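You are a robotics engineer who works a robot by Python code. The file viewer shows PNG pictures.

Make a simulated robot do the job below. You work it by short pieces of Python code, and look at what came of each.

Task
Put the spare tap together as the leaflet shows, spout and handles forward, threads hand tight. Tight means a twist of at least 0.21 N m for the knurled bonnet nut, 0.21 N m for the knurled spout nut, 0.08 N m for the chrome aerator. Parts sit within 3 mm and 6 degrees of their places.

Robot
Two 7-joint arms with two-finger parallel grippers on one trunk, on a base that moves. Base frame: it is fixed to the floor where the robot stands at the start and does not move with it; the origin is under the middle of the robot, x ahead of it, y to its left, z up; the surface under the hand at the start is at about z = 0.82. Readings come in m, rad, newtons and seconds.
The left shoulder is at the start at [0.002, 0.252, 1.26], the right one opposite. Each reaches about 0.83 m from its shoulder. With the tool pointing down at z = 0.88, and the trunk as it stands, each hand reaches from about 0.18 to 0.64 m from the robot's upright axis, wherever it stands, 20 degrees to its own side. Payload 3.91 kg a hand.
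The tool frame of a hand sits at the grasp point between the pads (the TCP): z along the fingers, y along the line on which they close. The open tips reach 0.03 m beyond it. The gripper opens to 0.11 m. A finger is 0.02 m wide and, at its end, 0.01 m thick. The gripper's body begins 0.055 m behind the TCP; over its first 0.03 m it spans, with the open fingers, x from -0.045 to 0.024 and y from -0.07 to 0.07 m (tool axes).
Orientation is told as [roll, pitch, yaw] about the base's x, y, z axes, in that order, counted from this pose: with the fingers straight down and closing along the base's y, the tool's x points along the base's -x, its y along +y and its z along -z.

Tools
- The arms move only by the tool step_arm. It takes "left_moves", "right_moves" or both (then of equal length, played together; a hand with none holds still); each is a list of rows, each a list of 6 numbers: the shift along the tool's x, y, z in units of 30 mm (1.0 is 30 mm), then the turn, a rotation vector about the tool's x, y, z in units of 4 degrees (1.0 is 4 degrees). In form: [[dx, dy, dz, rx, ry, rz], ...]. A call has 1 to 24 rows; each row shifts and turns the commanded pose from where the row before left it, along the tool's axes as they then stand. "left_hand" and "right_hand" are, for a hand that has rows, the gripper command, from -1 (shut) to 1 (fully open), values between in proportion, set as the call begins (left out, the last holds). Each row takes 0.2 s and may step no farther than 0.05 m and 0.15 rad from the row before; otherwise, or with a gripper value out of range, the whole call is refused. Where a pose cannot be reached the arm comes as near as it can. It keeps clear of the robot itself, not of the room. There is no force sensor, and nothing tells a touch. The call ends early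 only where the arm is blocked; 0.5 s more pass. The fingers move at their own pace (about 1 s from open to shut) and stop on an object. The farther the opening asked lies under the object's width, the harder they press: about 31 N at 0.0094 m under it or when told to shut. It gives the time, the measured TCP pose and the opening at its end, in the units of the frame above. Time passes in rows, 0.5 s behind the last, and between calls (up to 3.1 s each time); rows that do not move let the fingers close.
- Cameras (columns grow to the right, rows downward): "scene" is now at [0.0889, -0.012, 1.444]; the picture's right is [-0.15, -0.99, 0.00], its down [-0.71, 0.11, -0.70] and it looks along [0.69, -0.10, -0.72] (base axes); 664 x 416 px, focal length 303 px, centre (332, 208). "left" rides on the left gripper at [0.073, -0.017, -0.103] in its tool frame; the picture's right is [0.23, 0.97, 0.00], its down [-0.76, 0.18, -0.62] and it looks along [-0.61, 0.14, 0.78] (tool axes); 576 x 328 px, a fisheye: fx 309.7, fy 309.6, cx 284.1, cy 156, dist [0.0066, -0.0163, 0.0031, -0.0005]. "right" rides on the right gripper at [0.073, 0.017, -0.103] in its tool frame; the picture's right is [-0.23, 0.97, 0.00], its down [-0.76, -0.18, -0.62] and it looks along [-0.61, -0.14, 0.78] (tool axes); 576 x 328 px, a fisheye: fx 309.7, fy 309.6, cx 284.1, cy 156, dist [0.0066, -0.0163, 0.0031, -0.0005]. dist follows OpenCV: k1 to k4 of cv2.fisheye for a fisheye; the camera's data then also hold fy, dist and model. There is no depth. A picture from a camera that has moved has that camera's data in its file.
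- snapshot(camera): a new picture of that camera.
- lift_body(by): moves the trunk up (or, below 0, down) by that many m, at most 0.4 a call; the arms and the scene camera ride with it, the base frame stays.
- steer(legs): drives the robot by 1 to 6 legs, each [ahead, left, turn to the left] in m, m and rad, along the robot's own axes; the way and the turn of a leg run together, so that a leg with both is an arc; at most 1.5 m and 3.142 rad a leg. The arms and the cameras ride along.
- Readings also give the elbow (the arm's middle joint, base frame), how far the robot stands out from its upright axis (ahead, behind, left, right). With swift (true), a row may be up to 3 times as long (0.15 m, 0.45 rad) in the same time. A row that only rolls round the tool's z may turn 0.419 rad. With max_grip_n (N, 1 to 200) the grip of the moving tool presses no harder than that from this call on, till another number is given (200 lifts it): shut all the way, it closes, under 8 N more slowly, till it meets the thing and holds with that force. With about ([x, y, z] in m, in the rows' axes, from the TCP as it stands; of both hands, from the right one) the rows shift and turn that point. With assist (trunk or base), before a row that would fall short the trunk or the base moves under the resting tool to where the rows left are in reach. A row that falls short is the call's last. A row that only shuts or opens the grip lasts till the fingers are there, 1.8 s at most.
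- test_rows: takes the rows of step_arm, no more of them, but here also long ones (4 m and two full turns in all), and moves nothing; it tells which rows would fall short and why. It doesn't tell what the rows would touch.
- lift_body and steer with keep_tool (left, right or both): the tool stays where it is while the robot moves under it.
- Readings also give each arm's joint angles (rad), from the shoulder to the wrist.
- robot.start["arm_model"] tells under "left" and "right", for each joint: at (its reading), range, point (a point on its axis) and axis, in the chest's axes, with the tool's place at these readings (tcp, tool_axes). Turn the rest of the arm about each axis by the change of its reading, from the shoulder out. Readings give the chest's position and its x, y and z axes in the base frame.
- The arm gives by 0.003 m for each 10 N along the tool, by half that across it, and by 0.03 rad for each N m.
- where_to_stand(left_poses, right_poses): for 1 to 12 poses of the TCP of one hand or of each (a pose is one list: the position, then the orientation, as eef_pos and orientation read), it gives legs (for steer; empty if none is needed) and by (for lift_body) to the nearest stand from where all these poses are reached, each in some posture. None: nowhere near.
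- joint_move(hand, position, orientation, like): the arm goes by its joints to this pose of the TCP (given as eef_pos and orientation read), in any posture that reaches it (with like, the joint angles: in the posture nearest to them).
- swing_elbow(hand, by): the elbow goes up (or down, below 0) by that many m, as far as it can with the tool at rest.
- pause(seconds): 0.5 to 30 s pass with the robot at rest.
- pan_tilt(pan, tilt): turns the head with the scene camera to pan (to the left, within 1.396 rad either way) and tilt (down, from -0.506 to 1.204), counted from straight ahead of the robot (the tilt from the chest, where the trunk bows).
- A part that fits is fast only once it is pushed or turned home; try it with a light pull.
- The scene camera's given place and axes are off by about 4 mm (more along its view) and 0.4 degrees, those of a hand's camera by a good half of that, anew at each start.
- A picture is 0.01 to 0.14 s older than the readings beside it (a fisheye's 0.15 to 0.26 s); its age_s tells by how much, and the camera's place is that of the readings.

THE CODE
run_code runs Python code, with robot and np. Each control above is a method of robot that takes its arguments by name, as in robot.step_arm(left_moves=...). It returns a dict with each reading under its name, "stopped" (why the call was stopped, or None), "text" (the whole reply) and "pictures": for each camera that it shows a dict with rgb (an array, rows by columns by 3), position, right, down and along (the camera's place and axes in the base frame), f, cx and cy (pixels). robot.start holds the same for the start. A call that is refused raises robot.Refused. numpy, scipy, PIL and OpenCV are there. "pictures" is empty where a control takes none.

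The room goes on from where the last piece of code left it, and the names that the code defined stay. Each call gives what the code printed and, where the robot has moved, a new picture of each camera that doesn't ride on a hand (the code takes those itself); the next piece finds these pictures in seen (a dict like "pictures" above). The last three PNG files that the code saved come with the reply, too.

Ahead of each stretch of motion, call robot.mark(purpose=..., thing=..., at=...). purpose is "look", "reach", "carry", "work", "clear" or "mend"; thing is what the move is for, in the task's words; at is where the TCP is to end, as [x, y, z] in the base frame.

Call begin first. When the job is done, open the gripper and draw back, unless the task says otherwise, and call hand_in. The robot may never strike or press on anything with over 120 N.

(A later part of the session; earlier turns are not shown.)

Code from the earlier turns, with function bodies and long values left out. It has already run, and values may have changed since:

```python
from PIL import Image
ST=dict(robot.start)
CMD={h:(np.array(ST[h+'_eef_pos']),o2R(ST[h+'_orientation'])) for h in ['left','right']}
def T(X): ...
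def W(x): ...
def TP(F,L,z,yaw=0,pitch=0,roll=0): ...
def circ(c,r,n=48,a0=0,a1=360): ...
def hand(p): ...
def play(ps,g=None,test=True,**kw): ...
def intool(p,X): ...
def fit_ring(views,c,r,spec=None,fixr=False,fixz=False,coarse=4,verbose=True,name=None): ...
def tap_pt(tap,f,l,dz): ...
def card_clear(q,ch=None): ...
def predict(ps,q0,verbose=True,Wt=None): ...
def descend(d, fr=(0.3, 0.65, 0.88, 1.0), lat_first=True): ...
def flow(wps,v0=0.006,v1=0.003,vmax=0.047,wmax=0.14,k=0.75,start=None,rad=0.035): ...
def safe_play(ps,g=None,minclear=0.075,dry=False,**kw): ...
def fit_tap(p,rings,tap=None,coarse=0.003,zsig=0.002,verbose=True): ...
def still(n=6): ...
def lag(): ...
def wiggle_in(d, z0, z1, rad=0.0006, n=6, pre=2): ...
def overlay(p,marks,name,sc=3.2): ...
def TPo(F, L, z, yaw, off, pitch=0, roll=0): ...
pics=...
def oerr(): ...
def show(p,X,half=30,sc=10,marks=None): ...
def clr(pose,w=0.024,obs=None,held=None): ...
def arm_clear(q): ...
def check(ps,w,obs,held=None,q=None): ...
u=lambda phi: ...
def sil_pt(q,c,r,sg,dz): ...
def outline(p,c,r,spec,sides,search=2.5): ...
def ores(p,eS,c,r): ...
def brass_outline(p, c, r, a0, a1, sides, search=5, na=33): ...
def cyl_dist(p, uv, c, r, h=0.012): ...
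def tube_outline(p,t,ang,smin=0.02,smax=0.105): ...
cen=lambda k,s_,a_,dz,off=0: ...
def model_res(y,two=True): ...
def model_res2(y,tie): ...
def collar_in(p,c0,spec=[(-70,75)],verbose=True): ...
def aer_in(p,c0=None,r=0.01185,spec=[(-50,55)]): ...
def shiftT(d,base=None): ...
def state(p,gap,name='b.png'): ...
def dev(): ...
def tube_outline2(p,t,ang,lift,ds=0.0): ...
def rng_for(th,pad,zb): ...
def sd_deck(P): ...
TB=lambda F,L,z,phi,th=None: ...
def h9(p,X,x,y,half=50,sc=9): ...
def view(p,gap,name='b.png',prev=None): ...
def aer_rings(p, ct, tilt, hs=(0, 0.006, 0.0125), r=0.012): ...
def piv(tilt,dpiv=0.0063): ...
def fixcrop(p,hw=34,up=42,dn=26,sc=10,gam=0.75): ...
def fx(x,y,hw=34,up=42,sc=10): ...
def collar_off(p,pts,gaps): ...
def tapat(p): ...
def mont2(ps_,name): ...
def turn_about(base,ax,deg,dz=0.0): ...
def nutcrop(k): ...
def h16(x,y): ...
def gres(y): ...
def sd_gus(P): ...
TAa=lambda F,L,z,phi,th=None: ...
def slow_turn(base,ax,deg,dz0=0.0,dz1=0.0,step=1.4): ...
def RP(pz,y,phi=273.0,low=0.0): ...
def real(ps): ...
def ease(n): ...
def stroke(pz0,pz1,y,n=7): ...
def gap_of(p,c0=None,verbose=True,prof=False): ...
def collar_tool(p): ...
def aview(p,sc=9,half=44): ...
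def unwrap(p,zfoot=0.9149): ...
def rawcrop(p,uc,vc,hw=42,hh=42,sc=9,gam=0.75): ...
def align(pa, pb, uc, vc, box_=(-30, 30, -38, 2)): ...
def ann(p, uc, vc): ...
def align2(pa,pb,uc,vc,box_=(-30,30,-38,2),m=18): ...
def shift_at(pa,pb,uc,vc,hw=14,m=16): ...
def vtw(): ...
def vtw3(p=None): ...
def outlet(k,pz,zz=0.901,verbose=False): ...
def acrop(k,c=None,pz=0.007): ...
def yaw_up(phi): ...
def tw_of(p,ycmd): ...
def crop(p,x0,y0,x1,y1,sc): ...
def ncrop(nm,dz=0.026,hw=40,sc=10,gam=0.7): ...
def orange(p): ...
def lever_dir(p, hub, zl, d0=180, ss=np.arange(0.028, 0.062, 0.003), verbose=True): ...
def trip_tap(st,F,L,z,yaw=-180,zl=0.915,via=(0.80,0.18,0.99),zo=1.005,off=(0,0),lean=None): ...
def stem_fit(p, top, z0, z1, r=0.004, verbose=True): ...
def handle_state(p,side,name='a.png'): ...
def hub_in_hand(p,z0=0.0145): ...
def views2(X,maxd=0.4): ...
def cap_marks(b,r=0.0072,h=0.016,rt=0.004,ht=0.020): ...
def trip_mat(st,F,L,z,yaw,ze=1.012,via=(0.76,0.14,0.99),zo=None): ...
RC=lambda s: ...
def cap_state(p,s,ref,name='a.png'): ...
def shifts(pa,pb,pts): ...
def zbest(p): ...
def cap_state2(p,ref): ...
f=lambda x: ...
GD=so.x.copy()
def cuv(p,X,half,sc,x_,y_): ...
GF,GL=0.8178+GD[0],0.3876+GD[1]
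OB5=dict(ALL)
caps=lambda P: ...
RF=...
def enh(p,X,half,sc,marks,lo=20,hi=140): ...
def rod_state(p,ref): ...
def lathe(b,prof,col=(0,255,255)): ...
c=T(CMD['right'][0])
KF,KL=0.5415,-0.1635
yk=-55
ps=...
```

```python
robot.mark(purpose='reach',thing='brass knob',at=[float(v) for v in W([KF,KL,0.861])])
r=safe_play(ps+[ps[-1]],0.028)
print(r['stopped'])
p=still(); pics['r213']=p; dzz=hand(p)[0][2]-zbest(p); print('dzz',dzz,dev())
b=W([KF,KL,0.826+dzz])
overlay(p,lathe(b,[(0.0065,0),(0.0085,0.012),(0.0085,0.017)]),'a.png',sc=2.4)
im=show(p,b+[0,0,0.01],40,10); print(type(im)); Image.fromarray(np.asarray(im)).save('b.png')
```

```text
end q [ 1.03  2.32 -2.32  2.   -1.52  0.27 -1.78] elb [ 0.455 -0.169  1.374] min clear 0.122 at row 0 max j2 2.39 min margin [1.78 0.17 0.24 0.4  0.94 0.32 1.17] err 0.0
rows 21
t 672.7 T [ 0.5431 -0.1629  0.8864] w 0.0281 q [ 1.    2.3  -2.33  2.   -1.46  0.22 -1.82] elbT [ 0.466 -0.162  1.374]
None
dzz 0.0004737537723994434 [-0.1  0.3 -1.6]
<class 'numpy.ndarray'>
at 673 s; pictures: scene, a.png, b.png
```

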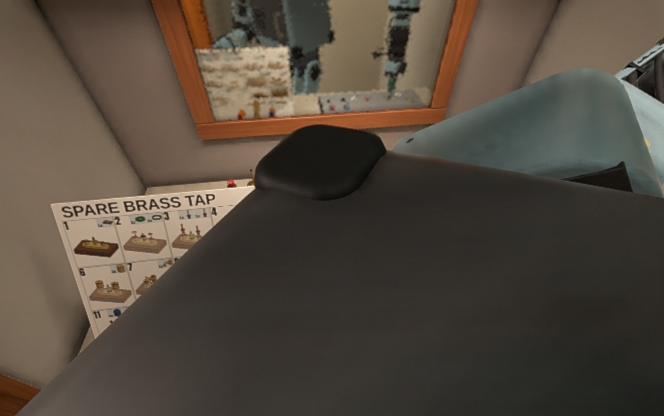

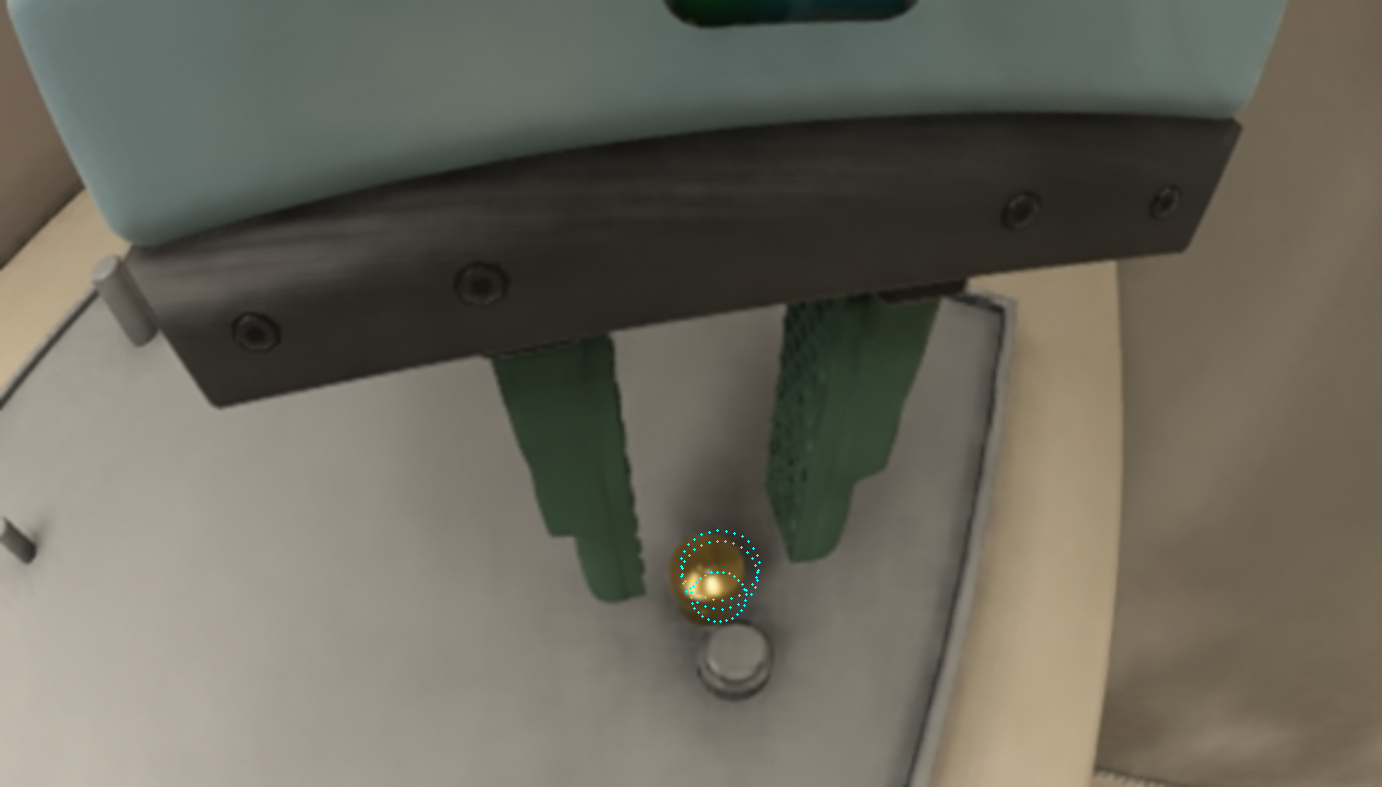

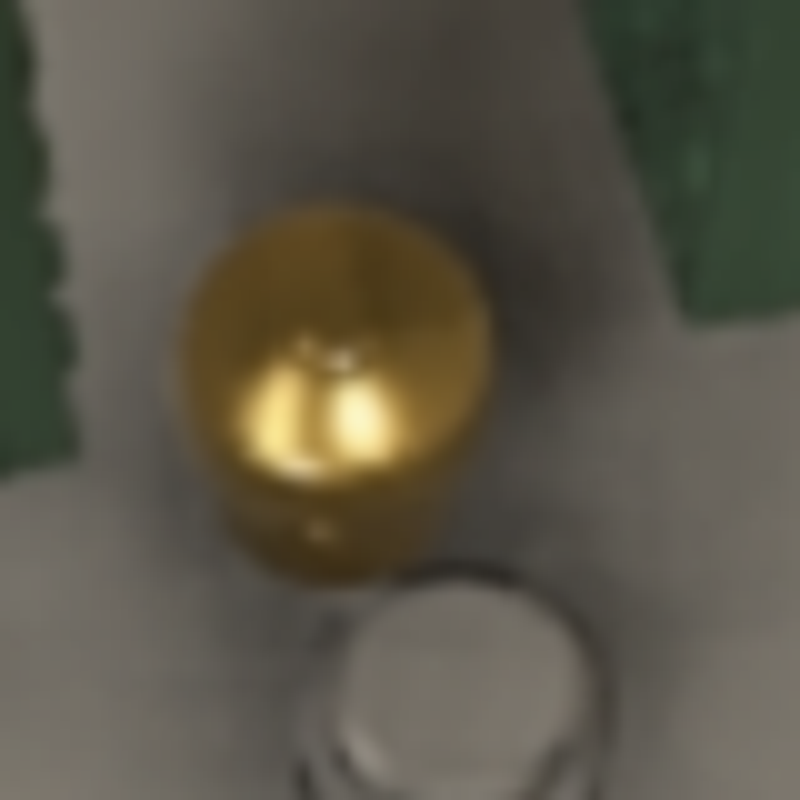

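```python
p=pics['r213']
b0=b+hand(p)[1]@np.array([0.001,0.002,0])
bb,rb=fit_ring([p],b0,0.0065,spec=[(-70,70)],fixr=False,fixz=True,coarse=3)
print(intool(p,bb))
bb2,_=fit_ring([p],b0,0.0065,spec=[(-70,70)],fixr=True,fixz=True,coarse=3); print(intool(p,bb2))
for h in (0.014,0.016,0.018):
    hh,rh=fit_ring([p],bb2+[0,0,h],0.0085,spec=[(80,280)],fixz=True,coarse=2); print(h,intool(p,hh))
im=show(p,bb2+[0,0,0.01],32,14,lathe(bb2,[(0.0065,0),(0.0085,0.012),(0.0085,0.017)])); Image.fromarray(np.asarray(im)).save('b.png')
im=show(p,bb2+[0,0,0.01],32,14); Image.fromarray(np.asarray(im)).save('c.png')
print(OB5['parts'] if len(str(OB5['parts']))<600 else type(OB5['parts']))
```

```text
ring T [ 0.5441 -0.1618  0.8265] r 0.00692 rms [(0.29, 20)]
[0.0005 0.0005 0.0596]
ring T [ 0.544  -0.1613  0.8265] r 0.0065 rms [(0.31, 19)]
[0.001  0.0006 0.0596]
ring T [ 0.5445 -0.1635  0.8405] r 0.00816 rms [(0.15, 33)]
0.014 [-0.0011 -0.0001  0.0456]
ring T [ 0.5442 -0.1626  0.8425] r 0.00805 rms [(0.15, 33)]
0.016 [-0.0002  0.0001  0.0436]
ring T [ 0.5438 -0.1617  0.8445] r 0.00794 rms [(0.15, 33)]
0.018 [0.0008 0.0004 0.0416]
<function <lambda> at 0x7f2aa767cfe0>
at 673 s; pictures: b.png, c.png
```

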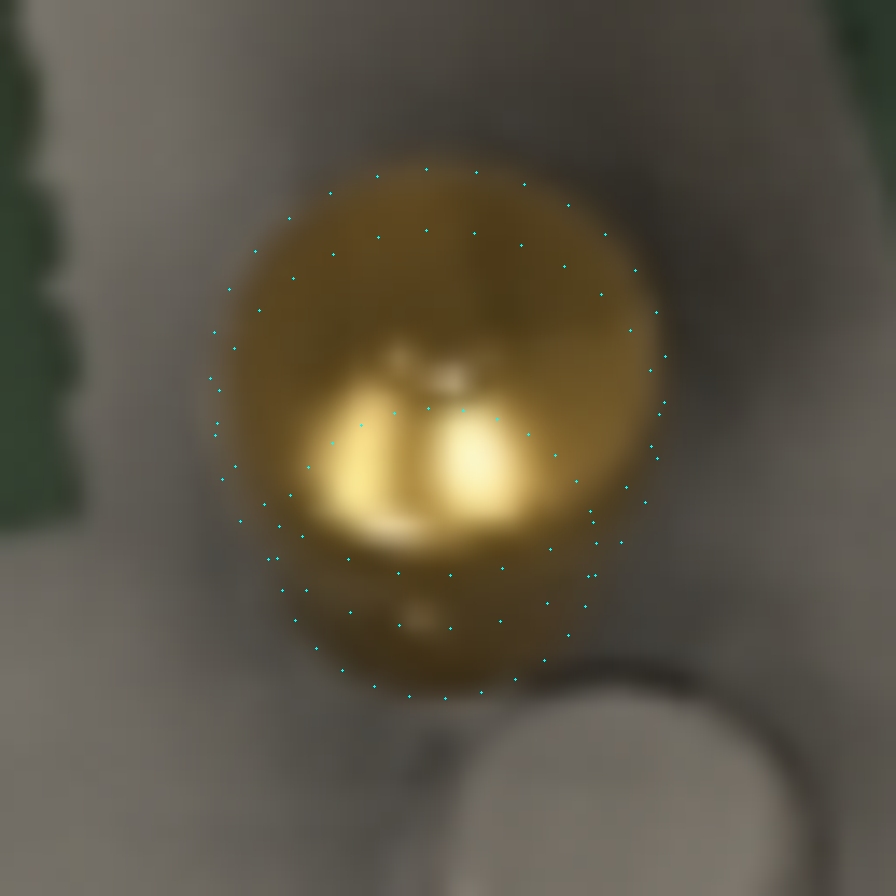

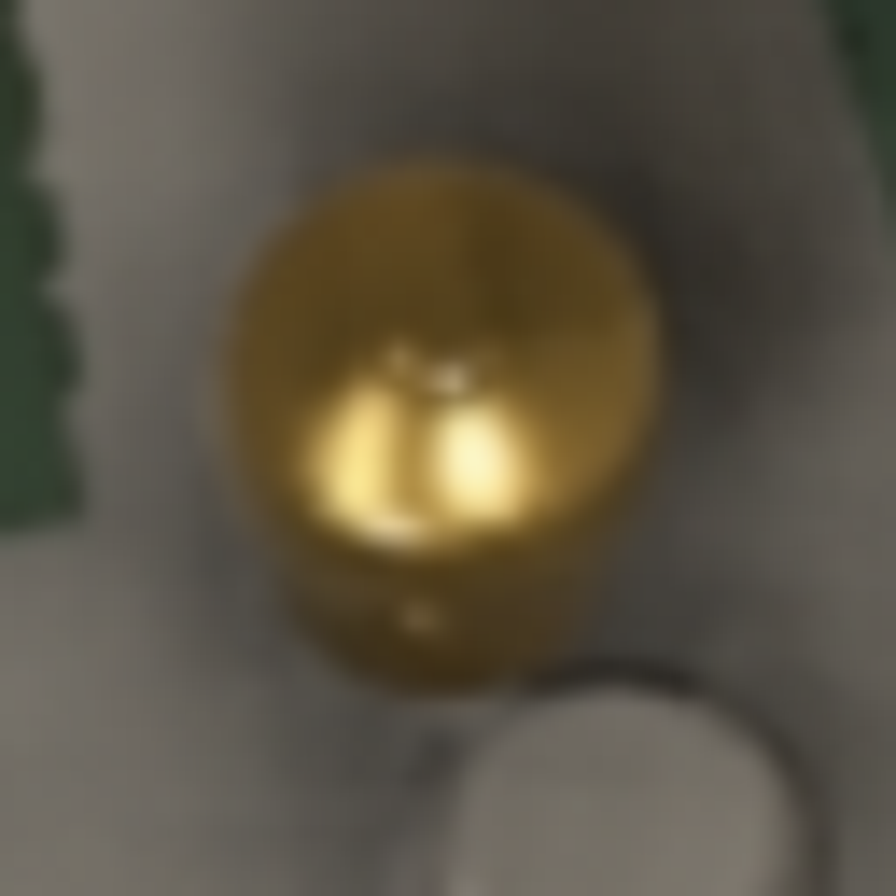

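```python
p=pics['r213']
pg=W([0.5345,-0.1478,0.841+dzz])
pt,pr=fit_ring([p],pg,0.0065,fixz=True,coarse=8); print('peg tool',intool(p,pt))
im=show(p,pt,32,10,[(circ(pt,pr),(0,255,255)),(circ(pt-[0,0,0.015],pr),(255,255,0))]); Image.fromarray(np.asarray(im)).save('b.png')
```

```text
ring T [ 0.5313 -0.1466  0.8415] r 0.00618 rms [(0.3, 53)]
peg tool [ 0.0204 -0.0014  0.0446]
at 673 s; pictures: b.png
```

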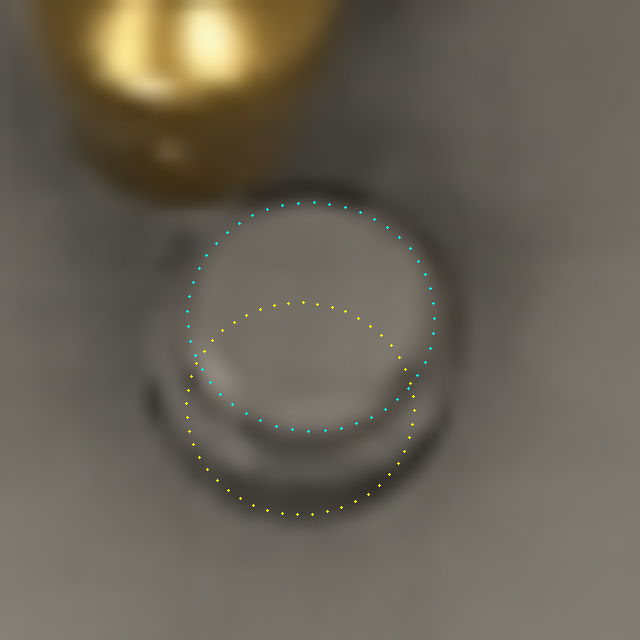

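```python
ps=descend([0.0008,0.0005,0.0256]); r=play(ps+[ps[-1]]); print(r['stopped'],lag(),dev())
p=still(); pics['r214']=p; dzz=hand(p)[0][2]-zbest(p); print('dzz',dzz)
b1=W([0.544,-0.1614,0.826+dzz])
bb2,_=fit_ring([p],b1,0.0065,spec=[(-70,70)],fixr=True,fixz=True,coarse=4); print(intool(p,bb2))
hh,rh=fit_ring([p],bb2+[0,0,0.018],0.008,spec=[(80,280)],fixz=True,coarse=2); print(intool(p,hh))
im=show(p,bb2+[0,0,0.01],48,9,lathe(bb2,[(0.0065,0),(0.008,0.018)])); Image.fromarray(np.asarray(im)).save('b.png')
```

```text
t 674.4 T [ 0.543  -0.1628  0.8601] w 0.0281 q [ 1.    2.18 -2.4   1.95 -1.56  0.12 -1.67] elbT [ 0.493 -0.158  1.355]
None -0.0025072922467626046 [-0.7 -0.1 -2.5]
dzz 0.00012361670093663513
ring T [ 0.5423 -0.1619  0.8261] r 0.0065 rms [(0.38, 19)]
[0.0003 0.0004 0.0333]
ring T [ 0.5428 -0.1621  0.8441] r 0.00818 rms [(0.27, 32)]
[-0.0001  0.0008  0.0153]
at 675 s; pictures: scene, b.png
```

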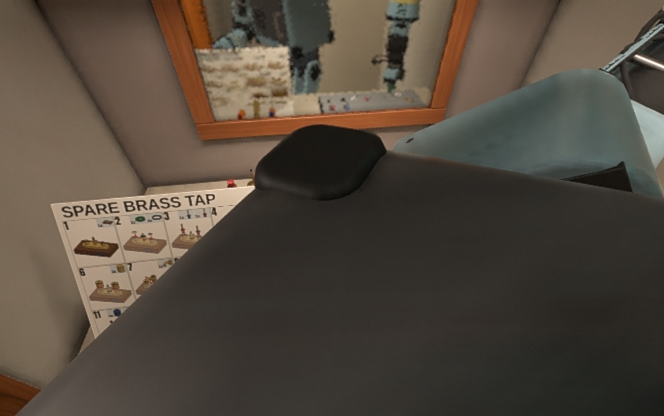

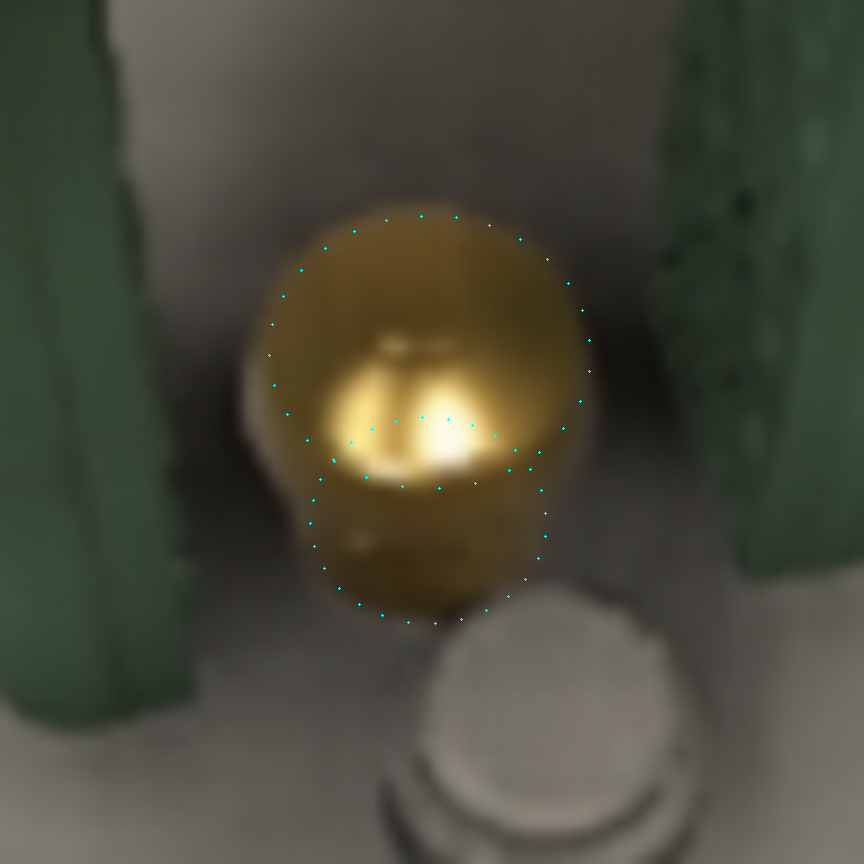

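```python
r=play([CMD['right']],0.0,test=False,max_grip_n=200); print(r['stopped'],lag(),dev())
p=still(); pics['r215']=p; dzz=hand(p)[0][2]-zbest(p); print('dzz',dzz)
t,R=hand(p)
b1=t+R@np.array([0.0003,0,0.0333])
bb2,_=fit_ring([p],b1,0.0065,spec=[(-70,70)],fixr=True,fixz=True,coarse=2); print(intool(p,bb2))
im=show(p,bb2+[0,0,0.01],48,9,lathe(bb2,[(0.0065,0),(0.008,0.018)])); Image.fromarray(np.asarray(im)).save('b.png')
```

```text
t 675.5 T [ 0.5427 -0.1629  0.8606] w 0.0162 q [ 1.    2.18 -2.4   1.95 -1.56  0.12 -1.67] elbT [ 0.493 -0.158  1.355]
None -0.001989036596129923 [-1.1 -0.1 -2. ]
dzz 0.00019433627861620284
ring T [ 0.5416 -0.1624  0.8263] r 0.0065 rms [(0.4, 20)]
[ 0.0002 -0.0003  0.0333]
at 676 s; pictures: scene, b.png
```

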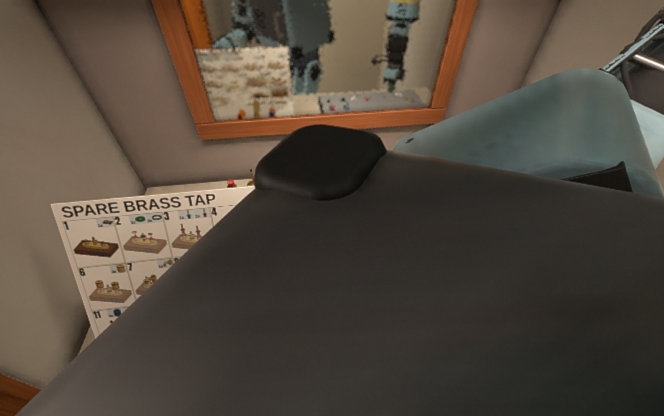

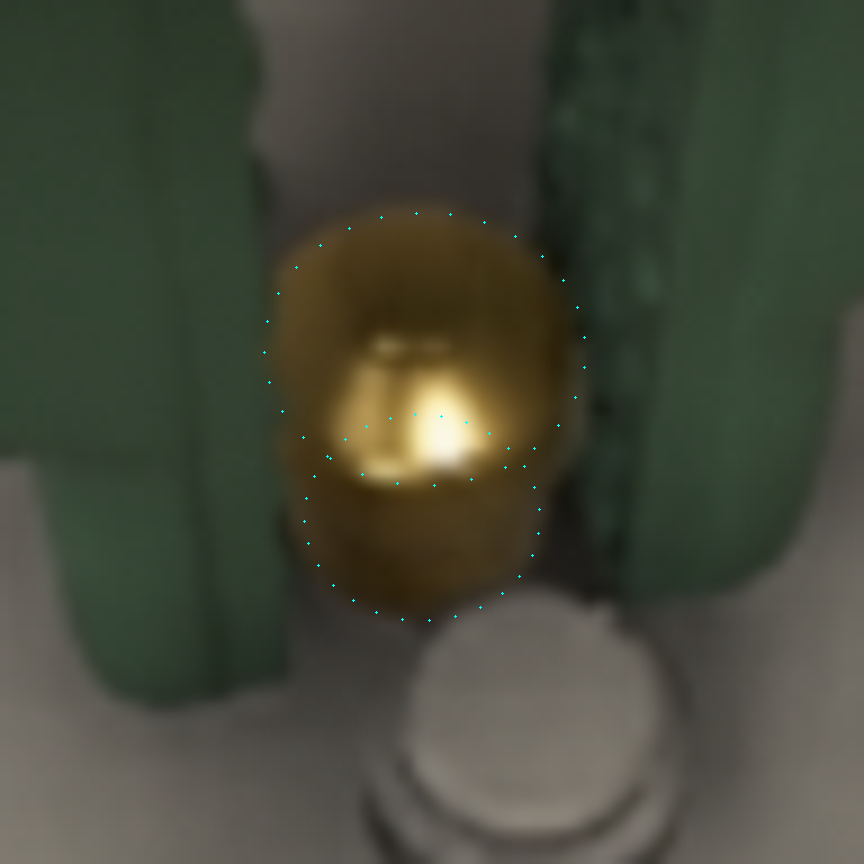

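```python
off=[0.0002,0.0]; c=T(CMD['right'][0])
for yg in (-65,-80):
    ps=flow([TP(c[0],c[1],0.925,yk),TP(0.77,0.12,1.02,(yk+yg)/2),TPo(GF,GL,1.045,yg,off),TPo(GF,GL,1.013,yg,off)],rad=0.03)
    out=check(ps+[TPo(GF,GL,0.978,yg,off)],0.0162,OB5)
    print(len(ps))
for x in ps: print(np.round(T(x[0]),4))
print(RF)
for w in (0.0162,0.024,0.028):
    for yg in (-65,-115): print(w,yg,clr(TPo(GF,GL,0.978,yg,off),w,OB5,None))
```

```text
end q [ 1.05  0.91 -0.73  1.17 -2.04  1.69 -0.98] elb [0.66  0.139 1.146] min clear 0.106 at row 20 max j2 2.37 min margin [1.78 0.2  0.19 0.35 0.82 0.2  1.16] err 0.0
{'card': (0.0916, 13), 'tube': (0.047, 20), 'tap': (0.014, 20), 'walls': (0.0491, 17), 'parts': (-0.0111, 0), 'caps': (0.0239, 20)}
arm: card 0.056 lowest 1.05 wall 0.158 max dq [0.14 0.21 0.16 0.15 0.14 0.2  0.13]
20
end q [ 1.04  0.9  -0.7   1.17 -2.06  1.7  -0.73] elb [0.659 0.14  1.143] min clear 0.104 at row 20 max j2 2.37 min margin [1.76 0.2  0.19 0.35 0.81 0.19 1.16] err 0.0
{'card': (0.0905, 13), 'tube': (0.0479, 20), 'tap': (0.014, 20), 'walls': (0.0561, 17), 'parts': (-0.0111, 0), 'caps': (0.0264, 20)}
arm: card 0.054 lowest 1.05 wall 0.158 max dq [0.15 0.21 0.16 0.15 0.15 0.21 0.15]
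20
[ 0.5435 -0.1626  0.8689]
[ 0.5435 -0.1625  0.8843]
[ 0.5511 -0.153   0.9174]
[ 0.5764 -0.1214  0.9374]
[ 0.6037 -0.0874  0.9503]
[ 0.6312 -0.0532  0.9618]
[ 0.6587 -0.0189  0.9733]
[0.6862 0.0154 0.9848]
[0.7136 0.0497 0.9964]
[0.7404 0.0847 1.0075]
[0.7643 0.1221 1.0173]
[0.7807 0.1639 1.0236]
[0.7935 0.2073 1.0282]
[0.8052 0.251  1.0322]
[0.817  0.2947 1.0363]
[0.8288 0.3384 1.0396]
[0.839  0.3767 1.0376]
[0.8419 0.3875 1.024 ]
[0.8419 0.3875 1.0162]
[0.8419 0.3875 1.013 ]
[(0, 0.051, 0.0145, 0.021, [(-120, 120)]), (0, 0.051, 0.0352, 0.0117, [(-110, 110)]), (0, 0, 0.019, 0.0147, [(-60, 60)]), (0, 0, -0.0213, 0.0147, [(-50, 50)]), (np.float64(0.024106778307841647), np.float64(7.935583837004288e-05), np.float64(-0.024232573069753193), 0.0058, [(-60, 60)])]
0.0162 -65 {'card': 0.1264, 'tube': 0.047, 'tap': 0.014, 'walls': 0.0491, 'parts': 0.3559, 'caps': 0.0239}
0.0162 -115 {'card': 0.1174, 'tube': 0.0469, 'tap': 0.014, 'walls': 0.0417, 'parts': 0.3567, 'caps': 0.0243}
0.024 -65 {'card': 0.1264, 'tube': 0.0449, 'tap': 0.014, 'walls': 0.0491, 'parts': 0.3559, 'caps': 0.0213}
0.024 -115 {'card': 0.1174, 'tube': 0.0448, 'tap': 0.014, 'walls': 0.0417, 'parts': 0.3567, 'caps': 0.0217}
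0.028 -65 {'card': 0.1264, 'tube': 0.0438, 'tap': 0.014, 'walls': 0.0491, 'parts': 0.3559, 'caps': 0.02}
0.028 -115 {'card': 0.1174, 'tube': 0.0437, 'tap': 0.014, 'walls': 0.0417, 'parts': 0.3567, 'caps': 0.0205}
at 676 s; pictures: none, as the robot has not moved
```

```python
for nm in ('r209','r210','r211','r212'):
    if nm in pics: print(nm,np.round(pics[nm]['q'],2),arm_clear(pics[nm]['q']),card_clear(pics[nm]['q']))
yg=-65
ps=flow([TP(c[0],c[1],0.925,yk),TP(0.77,0.12,1.02,(yk+yg)/2),TPo(GF,GL,1.045,yg,off),TPo(GF,GL,1.013,yg,off)],rad=0.03)
out=predict(ps+[TPo(GF,GL,0.978,yg,off)],ST['right_joint angles'])
for q,e in out[10:]: print(np.round(q,2),arm_clear(q),card_clear(q))
```

```text
r209 [ 1.14  0.95 -0.94  1.14 -1.92  1.58 -0.09] (0.064, 1.089, 0.452) (np.float64(0.114), np.float64(0.31), np.float64(0.151))
r210 [ 1.14  0.95 -0.94  1.13 -1.92  1.58 -0.09] (0.064, 1.088, 0.453) (np.float64(0.114), np.float64(0.31), np.float64(0.15))
r211 [ 1.14  0.95 -0.94  1.13 -1.92  1.58 -0.09] (0.064, 1.088, 0.453) (np.float64(0.114), np.float64(0.31), np.float64(0.15))
r212 [ 1.15  0.95 -0.94  1.14 -1.92  1.61 -0.09] (0.068, 1.095, 0.453) (np.float64(0.117), np.float64(0.31), np.float64(0.151))
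end q [ 1.05  0.91 -0.73  1.17 -2.04  1.69 -0.98] elb [0.66  0.139 1.146] min clear 0.106 at row 20 max j2 2.37 min margin [1.78 0.2  0.19 0.35 0.82 0.2  1.16] err 0.0
[ 0.65  1.95 -1.01  1.9  -1.38  1.06 -1.13] (0.162, 1.168, 0.235) (np.float64(0.22), np.float64(1.0), np.float64(0.369))
[ 0.63  1.81 -0.85  1.83 -1.44  1.21 -1.04] (0.151, 1.166, 0.248) (np.float64(0.209), np.float64(1.0), np.float64(0.356))
[ 0.64  1.64 -0.7   1.75 -1.54  1.39 -0.97] (0.143, 1.161, 0.267) (np.float64(0.204), np.float64(1.0), np.float64(0.333))
[ 0.73  1.43 -0.61  1.66 -1.68  1.58 -0.93] (0.127, 1.154, 0.301) (np.float64(0.196), np.float64(0.79), np.float64(0.295))
[ 0.87  1.25 -0.61  1.54 -1.81  1.72 -0.92] (0.115, 1.129, 0.348) (np.float64(0.179), np.float64(0.59), np.float64(0.248))
[ 1.01  1.09 -0.65  1.4  -1.92  1.8  -0.93] (0.1, 1.112, 0.399) (np.float64(0.157), np.float64(0.41), np.float64(0.201))
[ 1.11  0.97 -0.7   1.26 -2.    1.81 -0.96] (0.086, 1.107, 0.444) (np.float64(0.136), np.float64(0.28), np.float64(0.16))
[ 1.12  0.93 -0.71  1.2  -2.03  1.78 -0.97] (0.075, 1.104, 0.456) (np.float64(0.125), np.float64(0.24), np.float64(0.148))
[ 1.11  0.93 -0.71  1.2  -2.03  1.77 -0.97] (0.072, 1.101, 0.455) (np.float64(0.122), np.float64(0.28), np.float64(0.146))
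[ 1.1   0.93 -0.72  1.2  -2.03  1.76 -0.97] (0.071, 1.1, 0.455) (np.float64(0.121), np.float64(0.28), np.float64(0.146))
[ 1.05  0.91 -0.73  1.17 -2.04  1.69 -0.98] (0.056, 1.089, 0.455) (np.float64(0.106), np.float64(0.31), np.float64(0.14))
at 676 s; pictures: none, as the robot has not moved
```

```python
robot.mark(purpose='carry',thing='brass knob',at=[float(v) for v in W([GF,GL,0.981])])
r=safe_play(ps+[ps[-1]]); print(r['stopped'])
p=still(); pics['r216']=p; dzz=hand(p)[0][2]-zbest(p); print('dzz',dzz,dev())
t,R=hand(p); foot=t+R@np.array([0.0002,0,0.0333])
G=W([GF,GL,0.8876+dzz]); top=W([GF,GL,0.9565+dzz])
mk=lathe(foot,[(0.0065,0),(0.008,0.018)])+[(circ(G,0.0024,16),(255,255,0)),(circ(top,0.0024,16),(255,0,255))]
overlay(p,mk,'a.png',sc=2.4)
Image.fromarray(show(p,top,56,8,mk)).save('b.png')
```

```text
end q [ 1.1   0.93 -0.72  1.2  -2.03  1.76 -0.97] elb [0.664 0.139 1.158] min clear 0.121 at row 19 max j2 2.37 min margin [1.78 0.2  0.19 0.35 0.83 0.2  1.16] err 0.0
rows 21
t 680.4 T [0.8411 0.3861 1.0122] w 0.0162 q [ 1.09  0.92 -0.71  1.19 -2.03  1.76 -0.97] elbT [0.666 0.139 1.156]
None
dzz 0.0008551970019494703 [-1.4 -0.6 -0.9]
at 681 s; pictures: scene, a.png, b.png
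```

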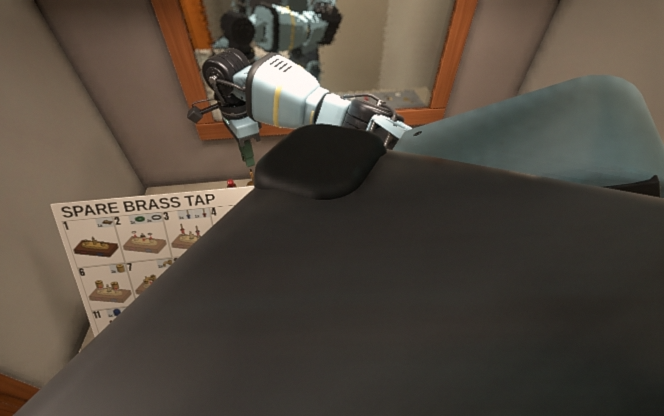

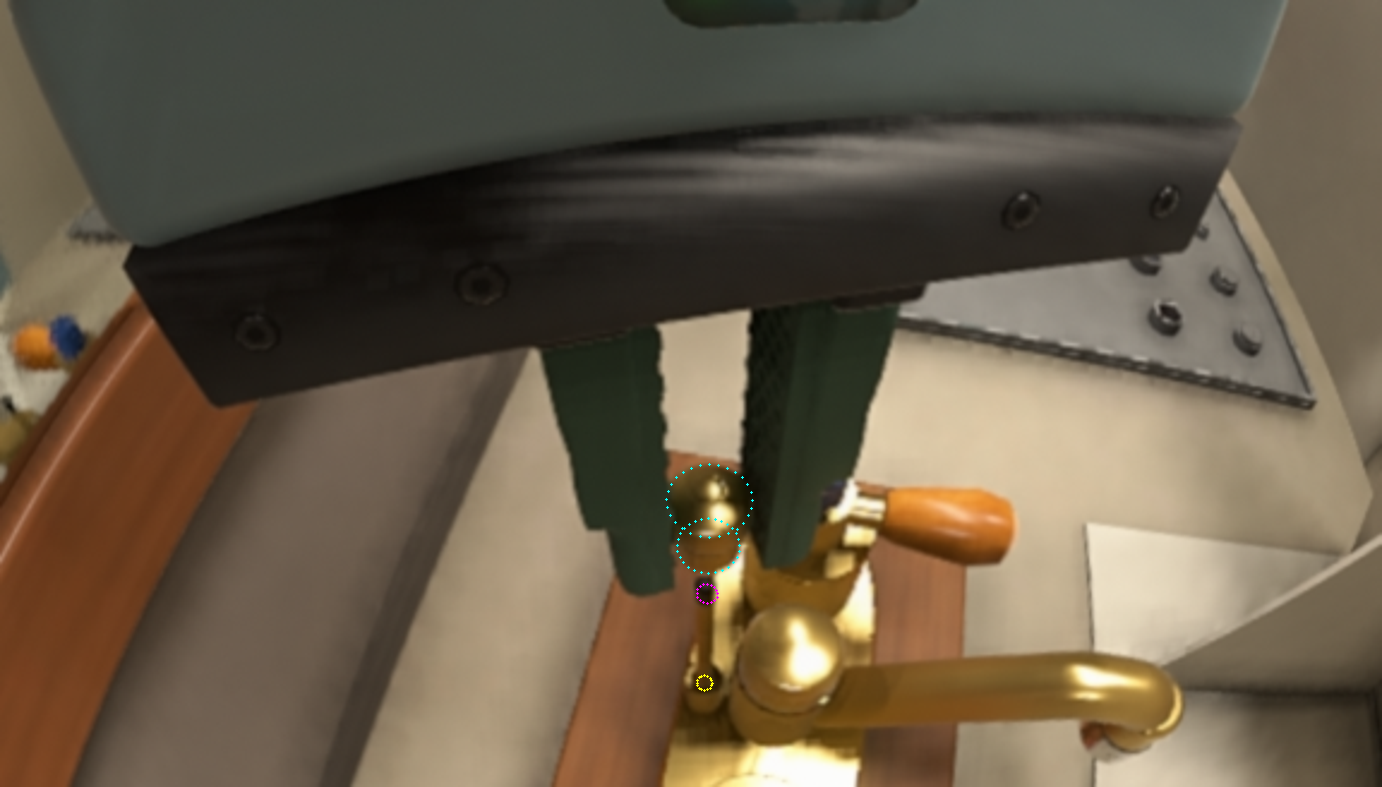

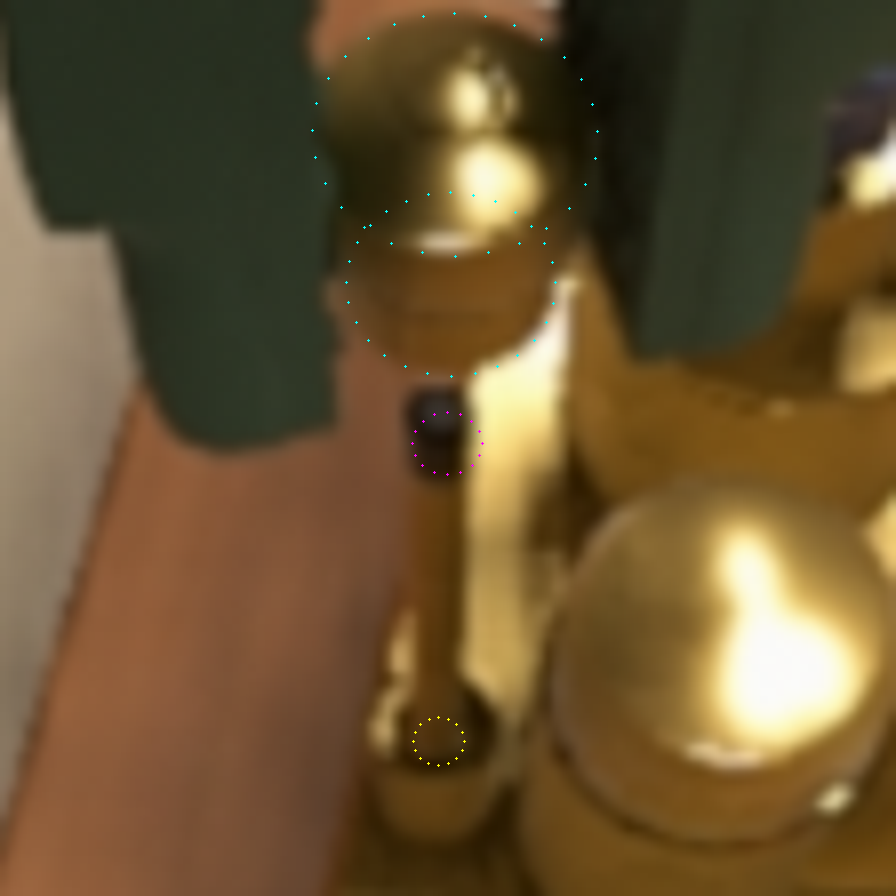

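```python
res_={}
ims=[]
for nm in ('r212','r216'):
    p=pics[nm]; dz_=hand(p)[0][2]-zbest(p)
    rings=RF if nm=='r212' else RF[2:]
    tp=fit_tap(p,rings,dict(c=W([0.8178,0.3876,0.8948+dz_]),yaw=0.0),coarse=0.003,zsig=0.0003)
    G=tap_pt(tp,*GD); top=G+[0,0,0.9565-0.8876]
    print(nm,'dz',round(dz_,4),'G',T(G),'tool',intool(p,G),'top tool',intool(p,top))
    s1=stem_fit(p,top,0.0,0.006,r=0.0025); s2=stem_fit(p,top,0.012,0.03,r=0.0024); s3=stem_fit(p,top,0.04,0.058,r=0.0024)
    res_[nm]=(tp,G,top,s1)
    mk=[(circ(tap_pt(tp,*g[:3]),g[3],40),(0,255,255)) for g in rings]+[(circ(G,0.0024,16),(255,255,0)),(circ(top,0.0025,16),(255,0,255)),(circ(G,0.0058,24),(255,255,0))]
    ims.append(show(p,(top+G)/2+W([0,0,0])*0,52,8,mk))
Image.fromarray(np.concatenate(ims,1)).save('b.png')
```

```text
tap T [0.8181 0.3874 0.8963] yaw -0.01 rms [(0.5, 28), (0.65, 31), (0.35, 21), (0.46, 17), (0.34, 15)]
r212 dz 0.0015 G [0.8422 0.3875 0.889 ] tool [-0.0016  0.0001  0.0874] top tool [-0.0019 -0.0002  0.0185]
pin side [0.24 0.23 0.21 0.2  0.41 0.17] r [2.29 2.3  2.32 2.33 2.12 1.91]
pin side [-0.13 -0.67 -0.46 -0.79 -1.05  0.18] r [1.72 2.26 3.08 2.87 3.15 2.43]
pin side [ 0.38  0.33  0.02 -0.31 -0.36  0.86] r [2.26 2.31 2.66 2.99 3.06 3.11]
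tap T [0.8184 0.3868 0.8956] yaw 0.02 rms [(0.27, 4), (0.57, 17), (0.31, 21)]
r216 dz 0.0009 G [0.8425 0.3869 0.8884] tool [0.0003 0.0007 0.1238] top tool [0.0004 0.0005 0.0549]
pin side [0.39 0.12 0.11 0.09 0.09 0.08] r [2.23 1.96 1.97 1.99 1.99 2.  ]
pin side [ 0.03  0.   -0.04 -0.07 -0.1   0.83] r [2.07 2.1  2.14 2.17 2.2  3.2 ]
pin side [-0.57  0.06  1.07  0.72  0.32 -1.03] r [2.01 2.04 3.11 3.48 3.89 3.17]
at 681 s; pictures: b.png
```

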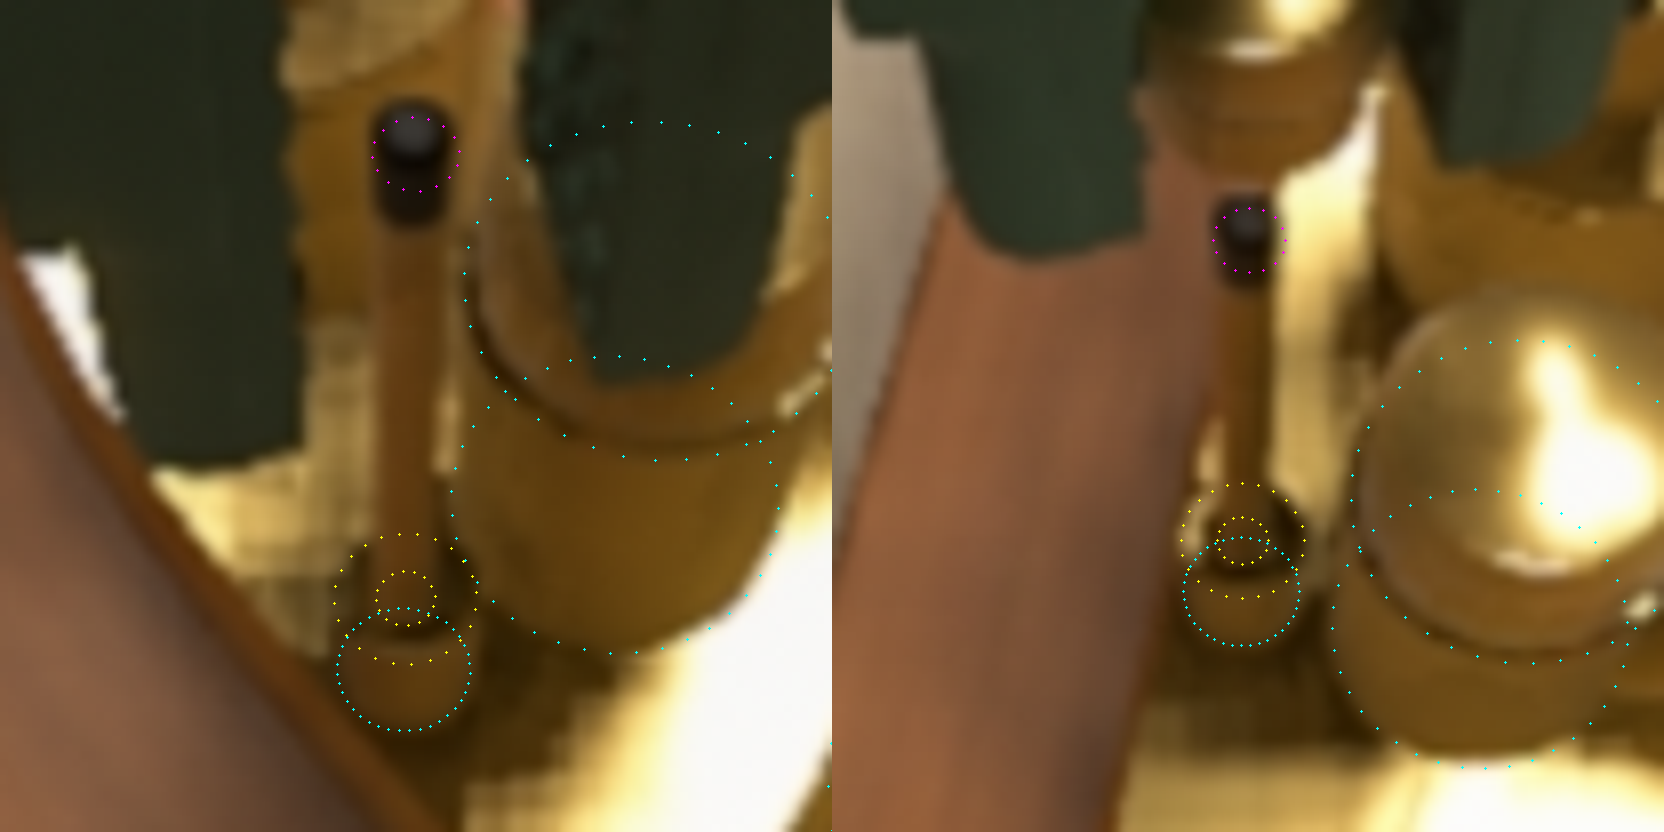

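```python
p=pics['r216']; t,R=hand(p); tp,G,top,s1=res_['r216']
foot=t+R@np.array([0.0002,0,0.0333])
for nm in ('r215','r216'):
    q_=pics[nm]; t_,R_=hand(q_); f_=t_+R_@np.array([0.0002,0,0.0333])
    a,_=fit_ring([q_],f_,0.0065,spec=[(-75,75)],fixr=True,fixz=True,coarse=0); print(nm,'foot',intool(q_,a))
    a,_=fit_ring([q_],f_+[0,0,0.018],0.008,spec=[(125,235)],fixr=True,fixz=True,coarse=0); print(nm,'head',intool(q_,a))
for nm in ('r212','r216'):
    q_=pics[nm]; tp_,G_,top_,_=res_[nm]
    for h in (0.0020,0.003):
        a,rr=fit_ring([q_],top_+[0,0,h],0.0023,spec=[(80,280)],fixr=False,fixz=True,coarse=0,verbose=False); print(nm,h,'tip rel guide',np.round(T(a)-T(G_),4),round(rr,5),'tool',intool(q_,a))
    for h in (-0.005,-0.006,-0.007):
        a,rr=fit_ring([q_],top_+[0,0,h],0.0023,spec=[(-70,70)],fixr=True,fixz=True,coarse=1,verbose=False); print(nm,h,'black lower edge rel guide',np.round(T(a)-T(G_),4))
print(oerr())
```

```text
ring T [ 0.5417 -0.1624  0.8263] r 0.0065 rms [(0.42, 22)]
r215 foot [ 0.0003 -0.0003  0.0333]
ring T [ 0.5423 -0.1626  0.8443] r 0.008 rms [(0.2, 19)]
r215 head [-0.0003  0.0002  0.0153]
ring T [0.8424 0.3863 0.9789] r 0.0065 rms [(0.21, 19)]
r216 foot [-0.0001  0.0001  0.0333]
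ring T [0.8424 0.3865 0.9969] r 0.008 rms [(0.21, 18)]
r216 head [0.0002 0.0002 0.0153]
r212 0.002 tip rel guide [ 0.0001 -0.0003  0.0709] 0.00238 tool [-0.0021  0.      0.0165]
r212 0.003 tip rel guide [0.0005 0.0002 0.0719] 0.00236 tool [-0.0015  0.0002  0.0155]
r212 -0.005 black lower edge rel guide [-0.     -0.0004  0.0639]
r212 -0.006 black lower edge rel guide [-0.0004 -0.0008  0.0629]
r212 -0.007 black lower edge rel guide [-0.0008 -0.0013  0.0619]
r216 0.002 tip rel guide [ 0.0003 -0.0002  0.0709] 0.00238 tool [0.0001 0.0007 0.0529]
r216 0.003 tip rel guide [0.0002 0.0002 0.0719] 0.00237 tool [0.0005 0.0008 0.0519]
r216 -0.005 black lower edge rel guide [ 0.0001 -0.0006  0.0639]
r216 -0.006 black lower edge rel guide [ 0.0002 -0.0011  0.0629]
r216 -0.007 black lower edge rel guide [ 0.0002 -0.0015  0.0619]
(array([0.001 , 0.002 , 0.0009]), array([ 0.004 ,  0.0015, -0.0019]), array([-0.0009, -0.0013, -0.0006]), array([-0.0018, -0.    , -0.0013]))
at 681 s; pictures: none, as the robot has not moved
```

```python
ps=descend([0.0002,0.0006,0.0152],fr=(0.35,0.75,1.0)); r=play(ps+[ps[-1]]); print(r['stopped'],lag(),dev())
p=still(); pics['r217']=p; dz_=hand(p)[0][2]-zbest(p); t,R=hand(p); foot=t+R@np.array([0.0,0.0001,0.0333])
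tp=fit_tap(p,RF[2:],dict(c=W([0.8182,0.387,0.8948+dz_]),yaw=0.0),coarse=0.003,zsig=0.0003)
G=tap_pt(tp,*GD); top=G+[0,0,0.0712]
print('dz',round(dz_,4),'G',T(G),'tool',intool(p,G),'top tool',intool(p,top))
s2=stem_fit(p,top,0.014,0.03,r=0.0022)
mk=[(circ(tap_pt(tp,*g[:3]),g[3],40),(0,255,255)) for g in RF[2:]]+[(circ(G,0.0024,16),(255,255,0)),(circ(top,0.0024,16),(255,0,255)),(circ(top-[0,0,0.0078],0.0024,16),(255,0,255))]+lathe(foot,[(0.0065,0)])
Image.fromarray(np.concatenate([show(p,(top+G)/2+[0,0,0.012],56,8,mk),show(p,(top+G)/2+[0,0,0.012],56,8)],1)).save('b.png')
```

```text
t 682.0 T [0.8414 0.3873 0.9975] w 0.0162 q [ 1.07  0.92 -0.72  1.18 -2.03  1.73 -0.98] elbT [0.663 0.138 1.154]
None -0.0009705633489140997 [-1.6 -0.6 -1. ]
tap T [0.8173 0.3882 0.8944] yaw 0.03 rms [(0.51, 12), (0.7, 16), (0.19, 20)]
dz -0.0004 G [0.8414 0.3883 0.8872] tool [0.0003 0.0008 0.108 ] top tool [0.0004 0.0006 0.0368]
pin side [ 0.32  0.29  0.27  0.24  0.21 -0.09] r [2.19 2.22 2.26 2.29 2.32 2.08]
at 683 s; pictures: scene, b.png
```

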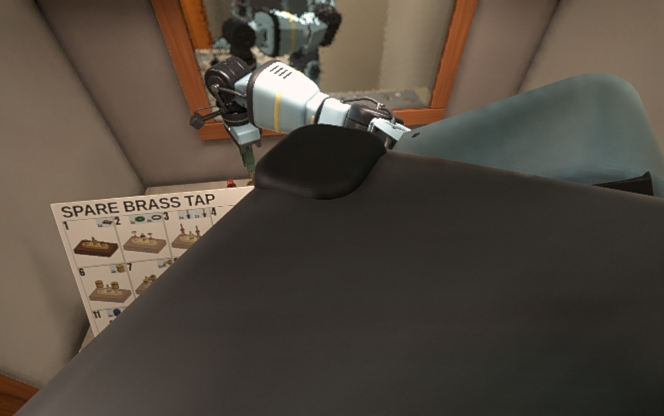

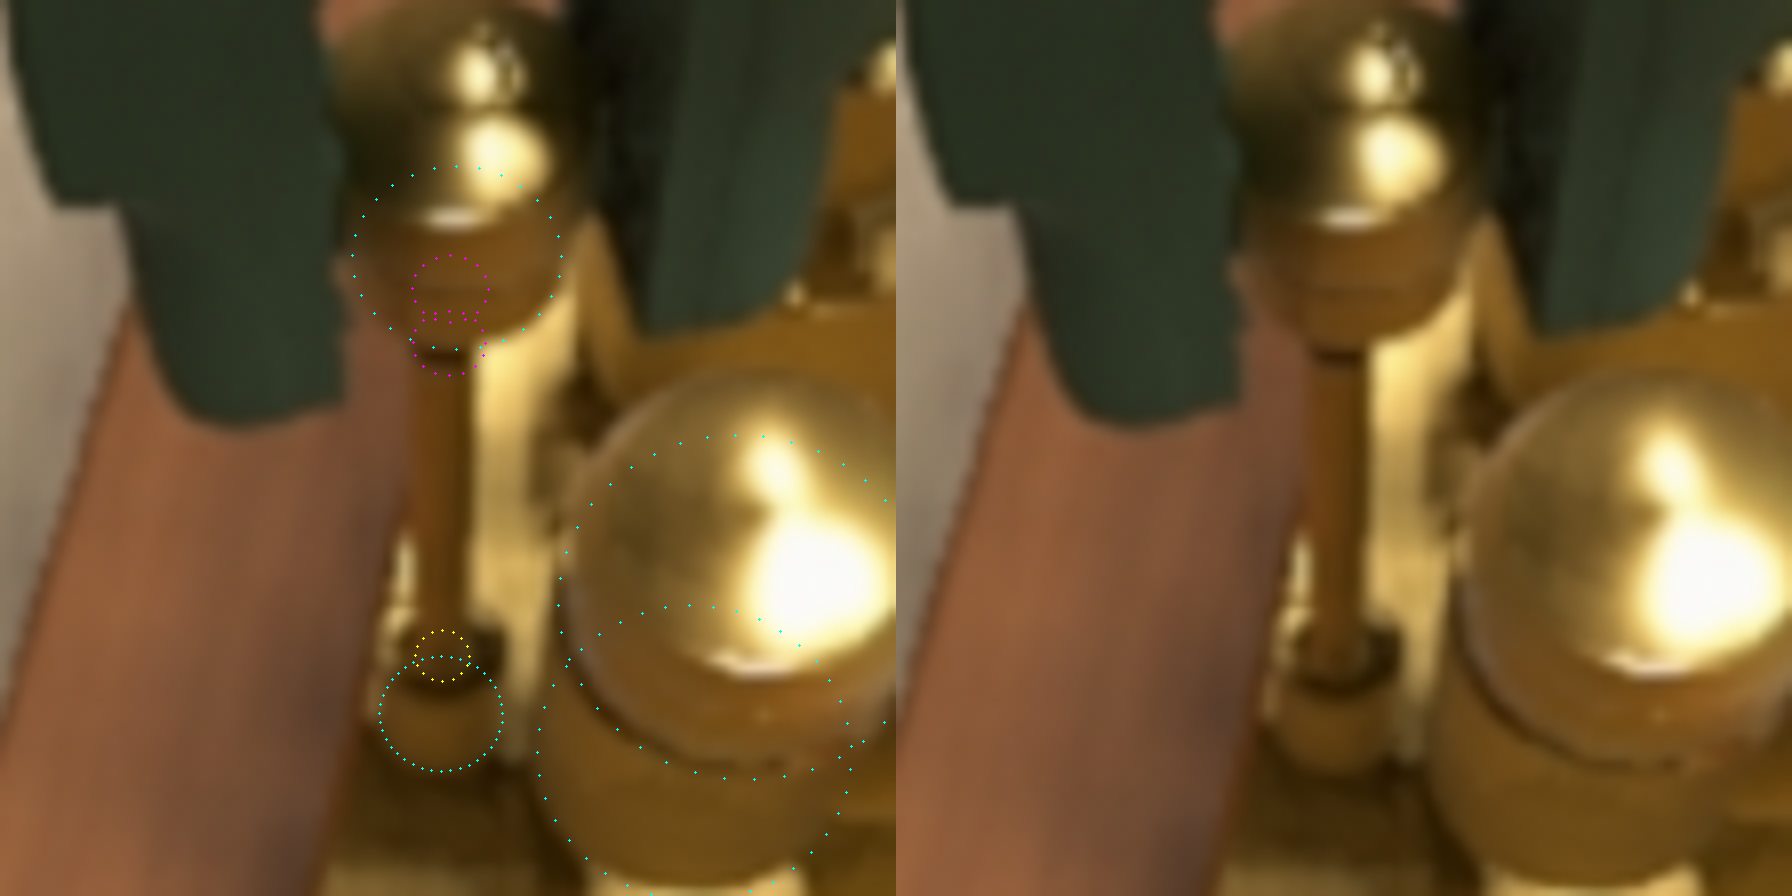

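```python
ps=wiggle_in([0.0002,0.0008],0.0021,0.0075,rad=0.0005); r=play(ps+[ps[-1]]); print(r['stopped'],lag(),dev())
def knoblook(nm):
    p=still(); pics[nm]=p; dz_=hand(p)[0][2]-zbest(p); t,R=hand(p); foot=t+R@np.array([0.0,0.0001,0.0333])
    tp=fit_tap(p,RF[2:],dict(c=W([0.8178,0.3876,0.8948+dz_]),yaw=0.0),coarse=0.003,zsig=0.0003)
    G=tap_pt(tp,*GD); top=G+[0,0,0.0712]
    print('dz',round(dz_,4),'zbest',round(zbest(p),4),'G',T(G),'tool',intool(p,G),'top tool',intool(p,top),'w',p['w'])
    s2=stem_fit(p,top,0.02,0.04,r=0.0022)
    a,_=fit_ring([p],foot,0.0065,spec=[(-75,75)],fixr=True,fixz=True,coarse=0,verbose=False); print('foot',intool(p,a))
    a,_=fit_ring([p],foot+[0,0,0.018],0.008,spec=[(125,235)],fixr=True,fixz=True,coarse=0,verbose=False); print('head',intool(p,a))
    mk=[(circ(tap_pt(tp,*g[:3]),g[3],40),(0,255,255)) for g in RF[2:]]+[(circ(G,0.0024,16),(255,255,0)),(circ(top,0.0024,16),(255,0,255))]+lathe(foot,[(0.0065,0),(0.008,0.018)])
    Image.fromarray(np.concatenate([show(p,(top+G)/2+[0,0,0.018],56,8,mk),show(p,(top+G)/2+[0,0,0.018],56,8)],1)).save('b.png')
    return p
p=knoblook('r218')
```

```text
t 684.5 T [0.8427 0.3872 0.9893] w 0.0162 q [ 1.07  0.91 -0.72  1.16 -2.04  1.71 -0.99] elbT [0.662 0.142 1.152]
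None -0.0012418382654522109 [-0.4 -1.  -1.2]
tap T [0.8179 0.3879 0.8942] yaw 0.02 rms [(0.22, 14), (0.72, 16), (0.25, 20)]
dz -0.0006 zbest 0.9878 G [0.8421 0.3879 0.887 ] tool [ 0.0005 -0.0012  0.1002] top tool [ 0.0006 -0.0014  0.029 ] w 0.0162
pin side [0.65 0.59 0.8  0.74 1.25 1.22] r [2.15 2.22 1.97 2.03 2.64 2.7 ]
foot [0.0001 0.     0.0333]
head [0.0002 0.0002 0.0153]
at 685 s; pictures: scene, b.png
```

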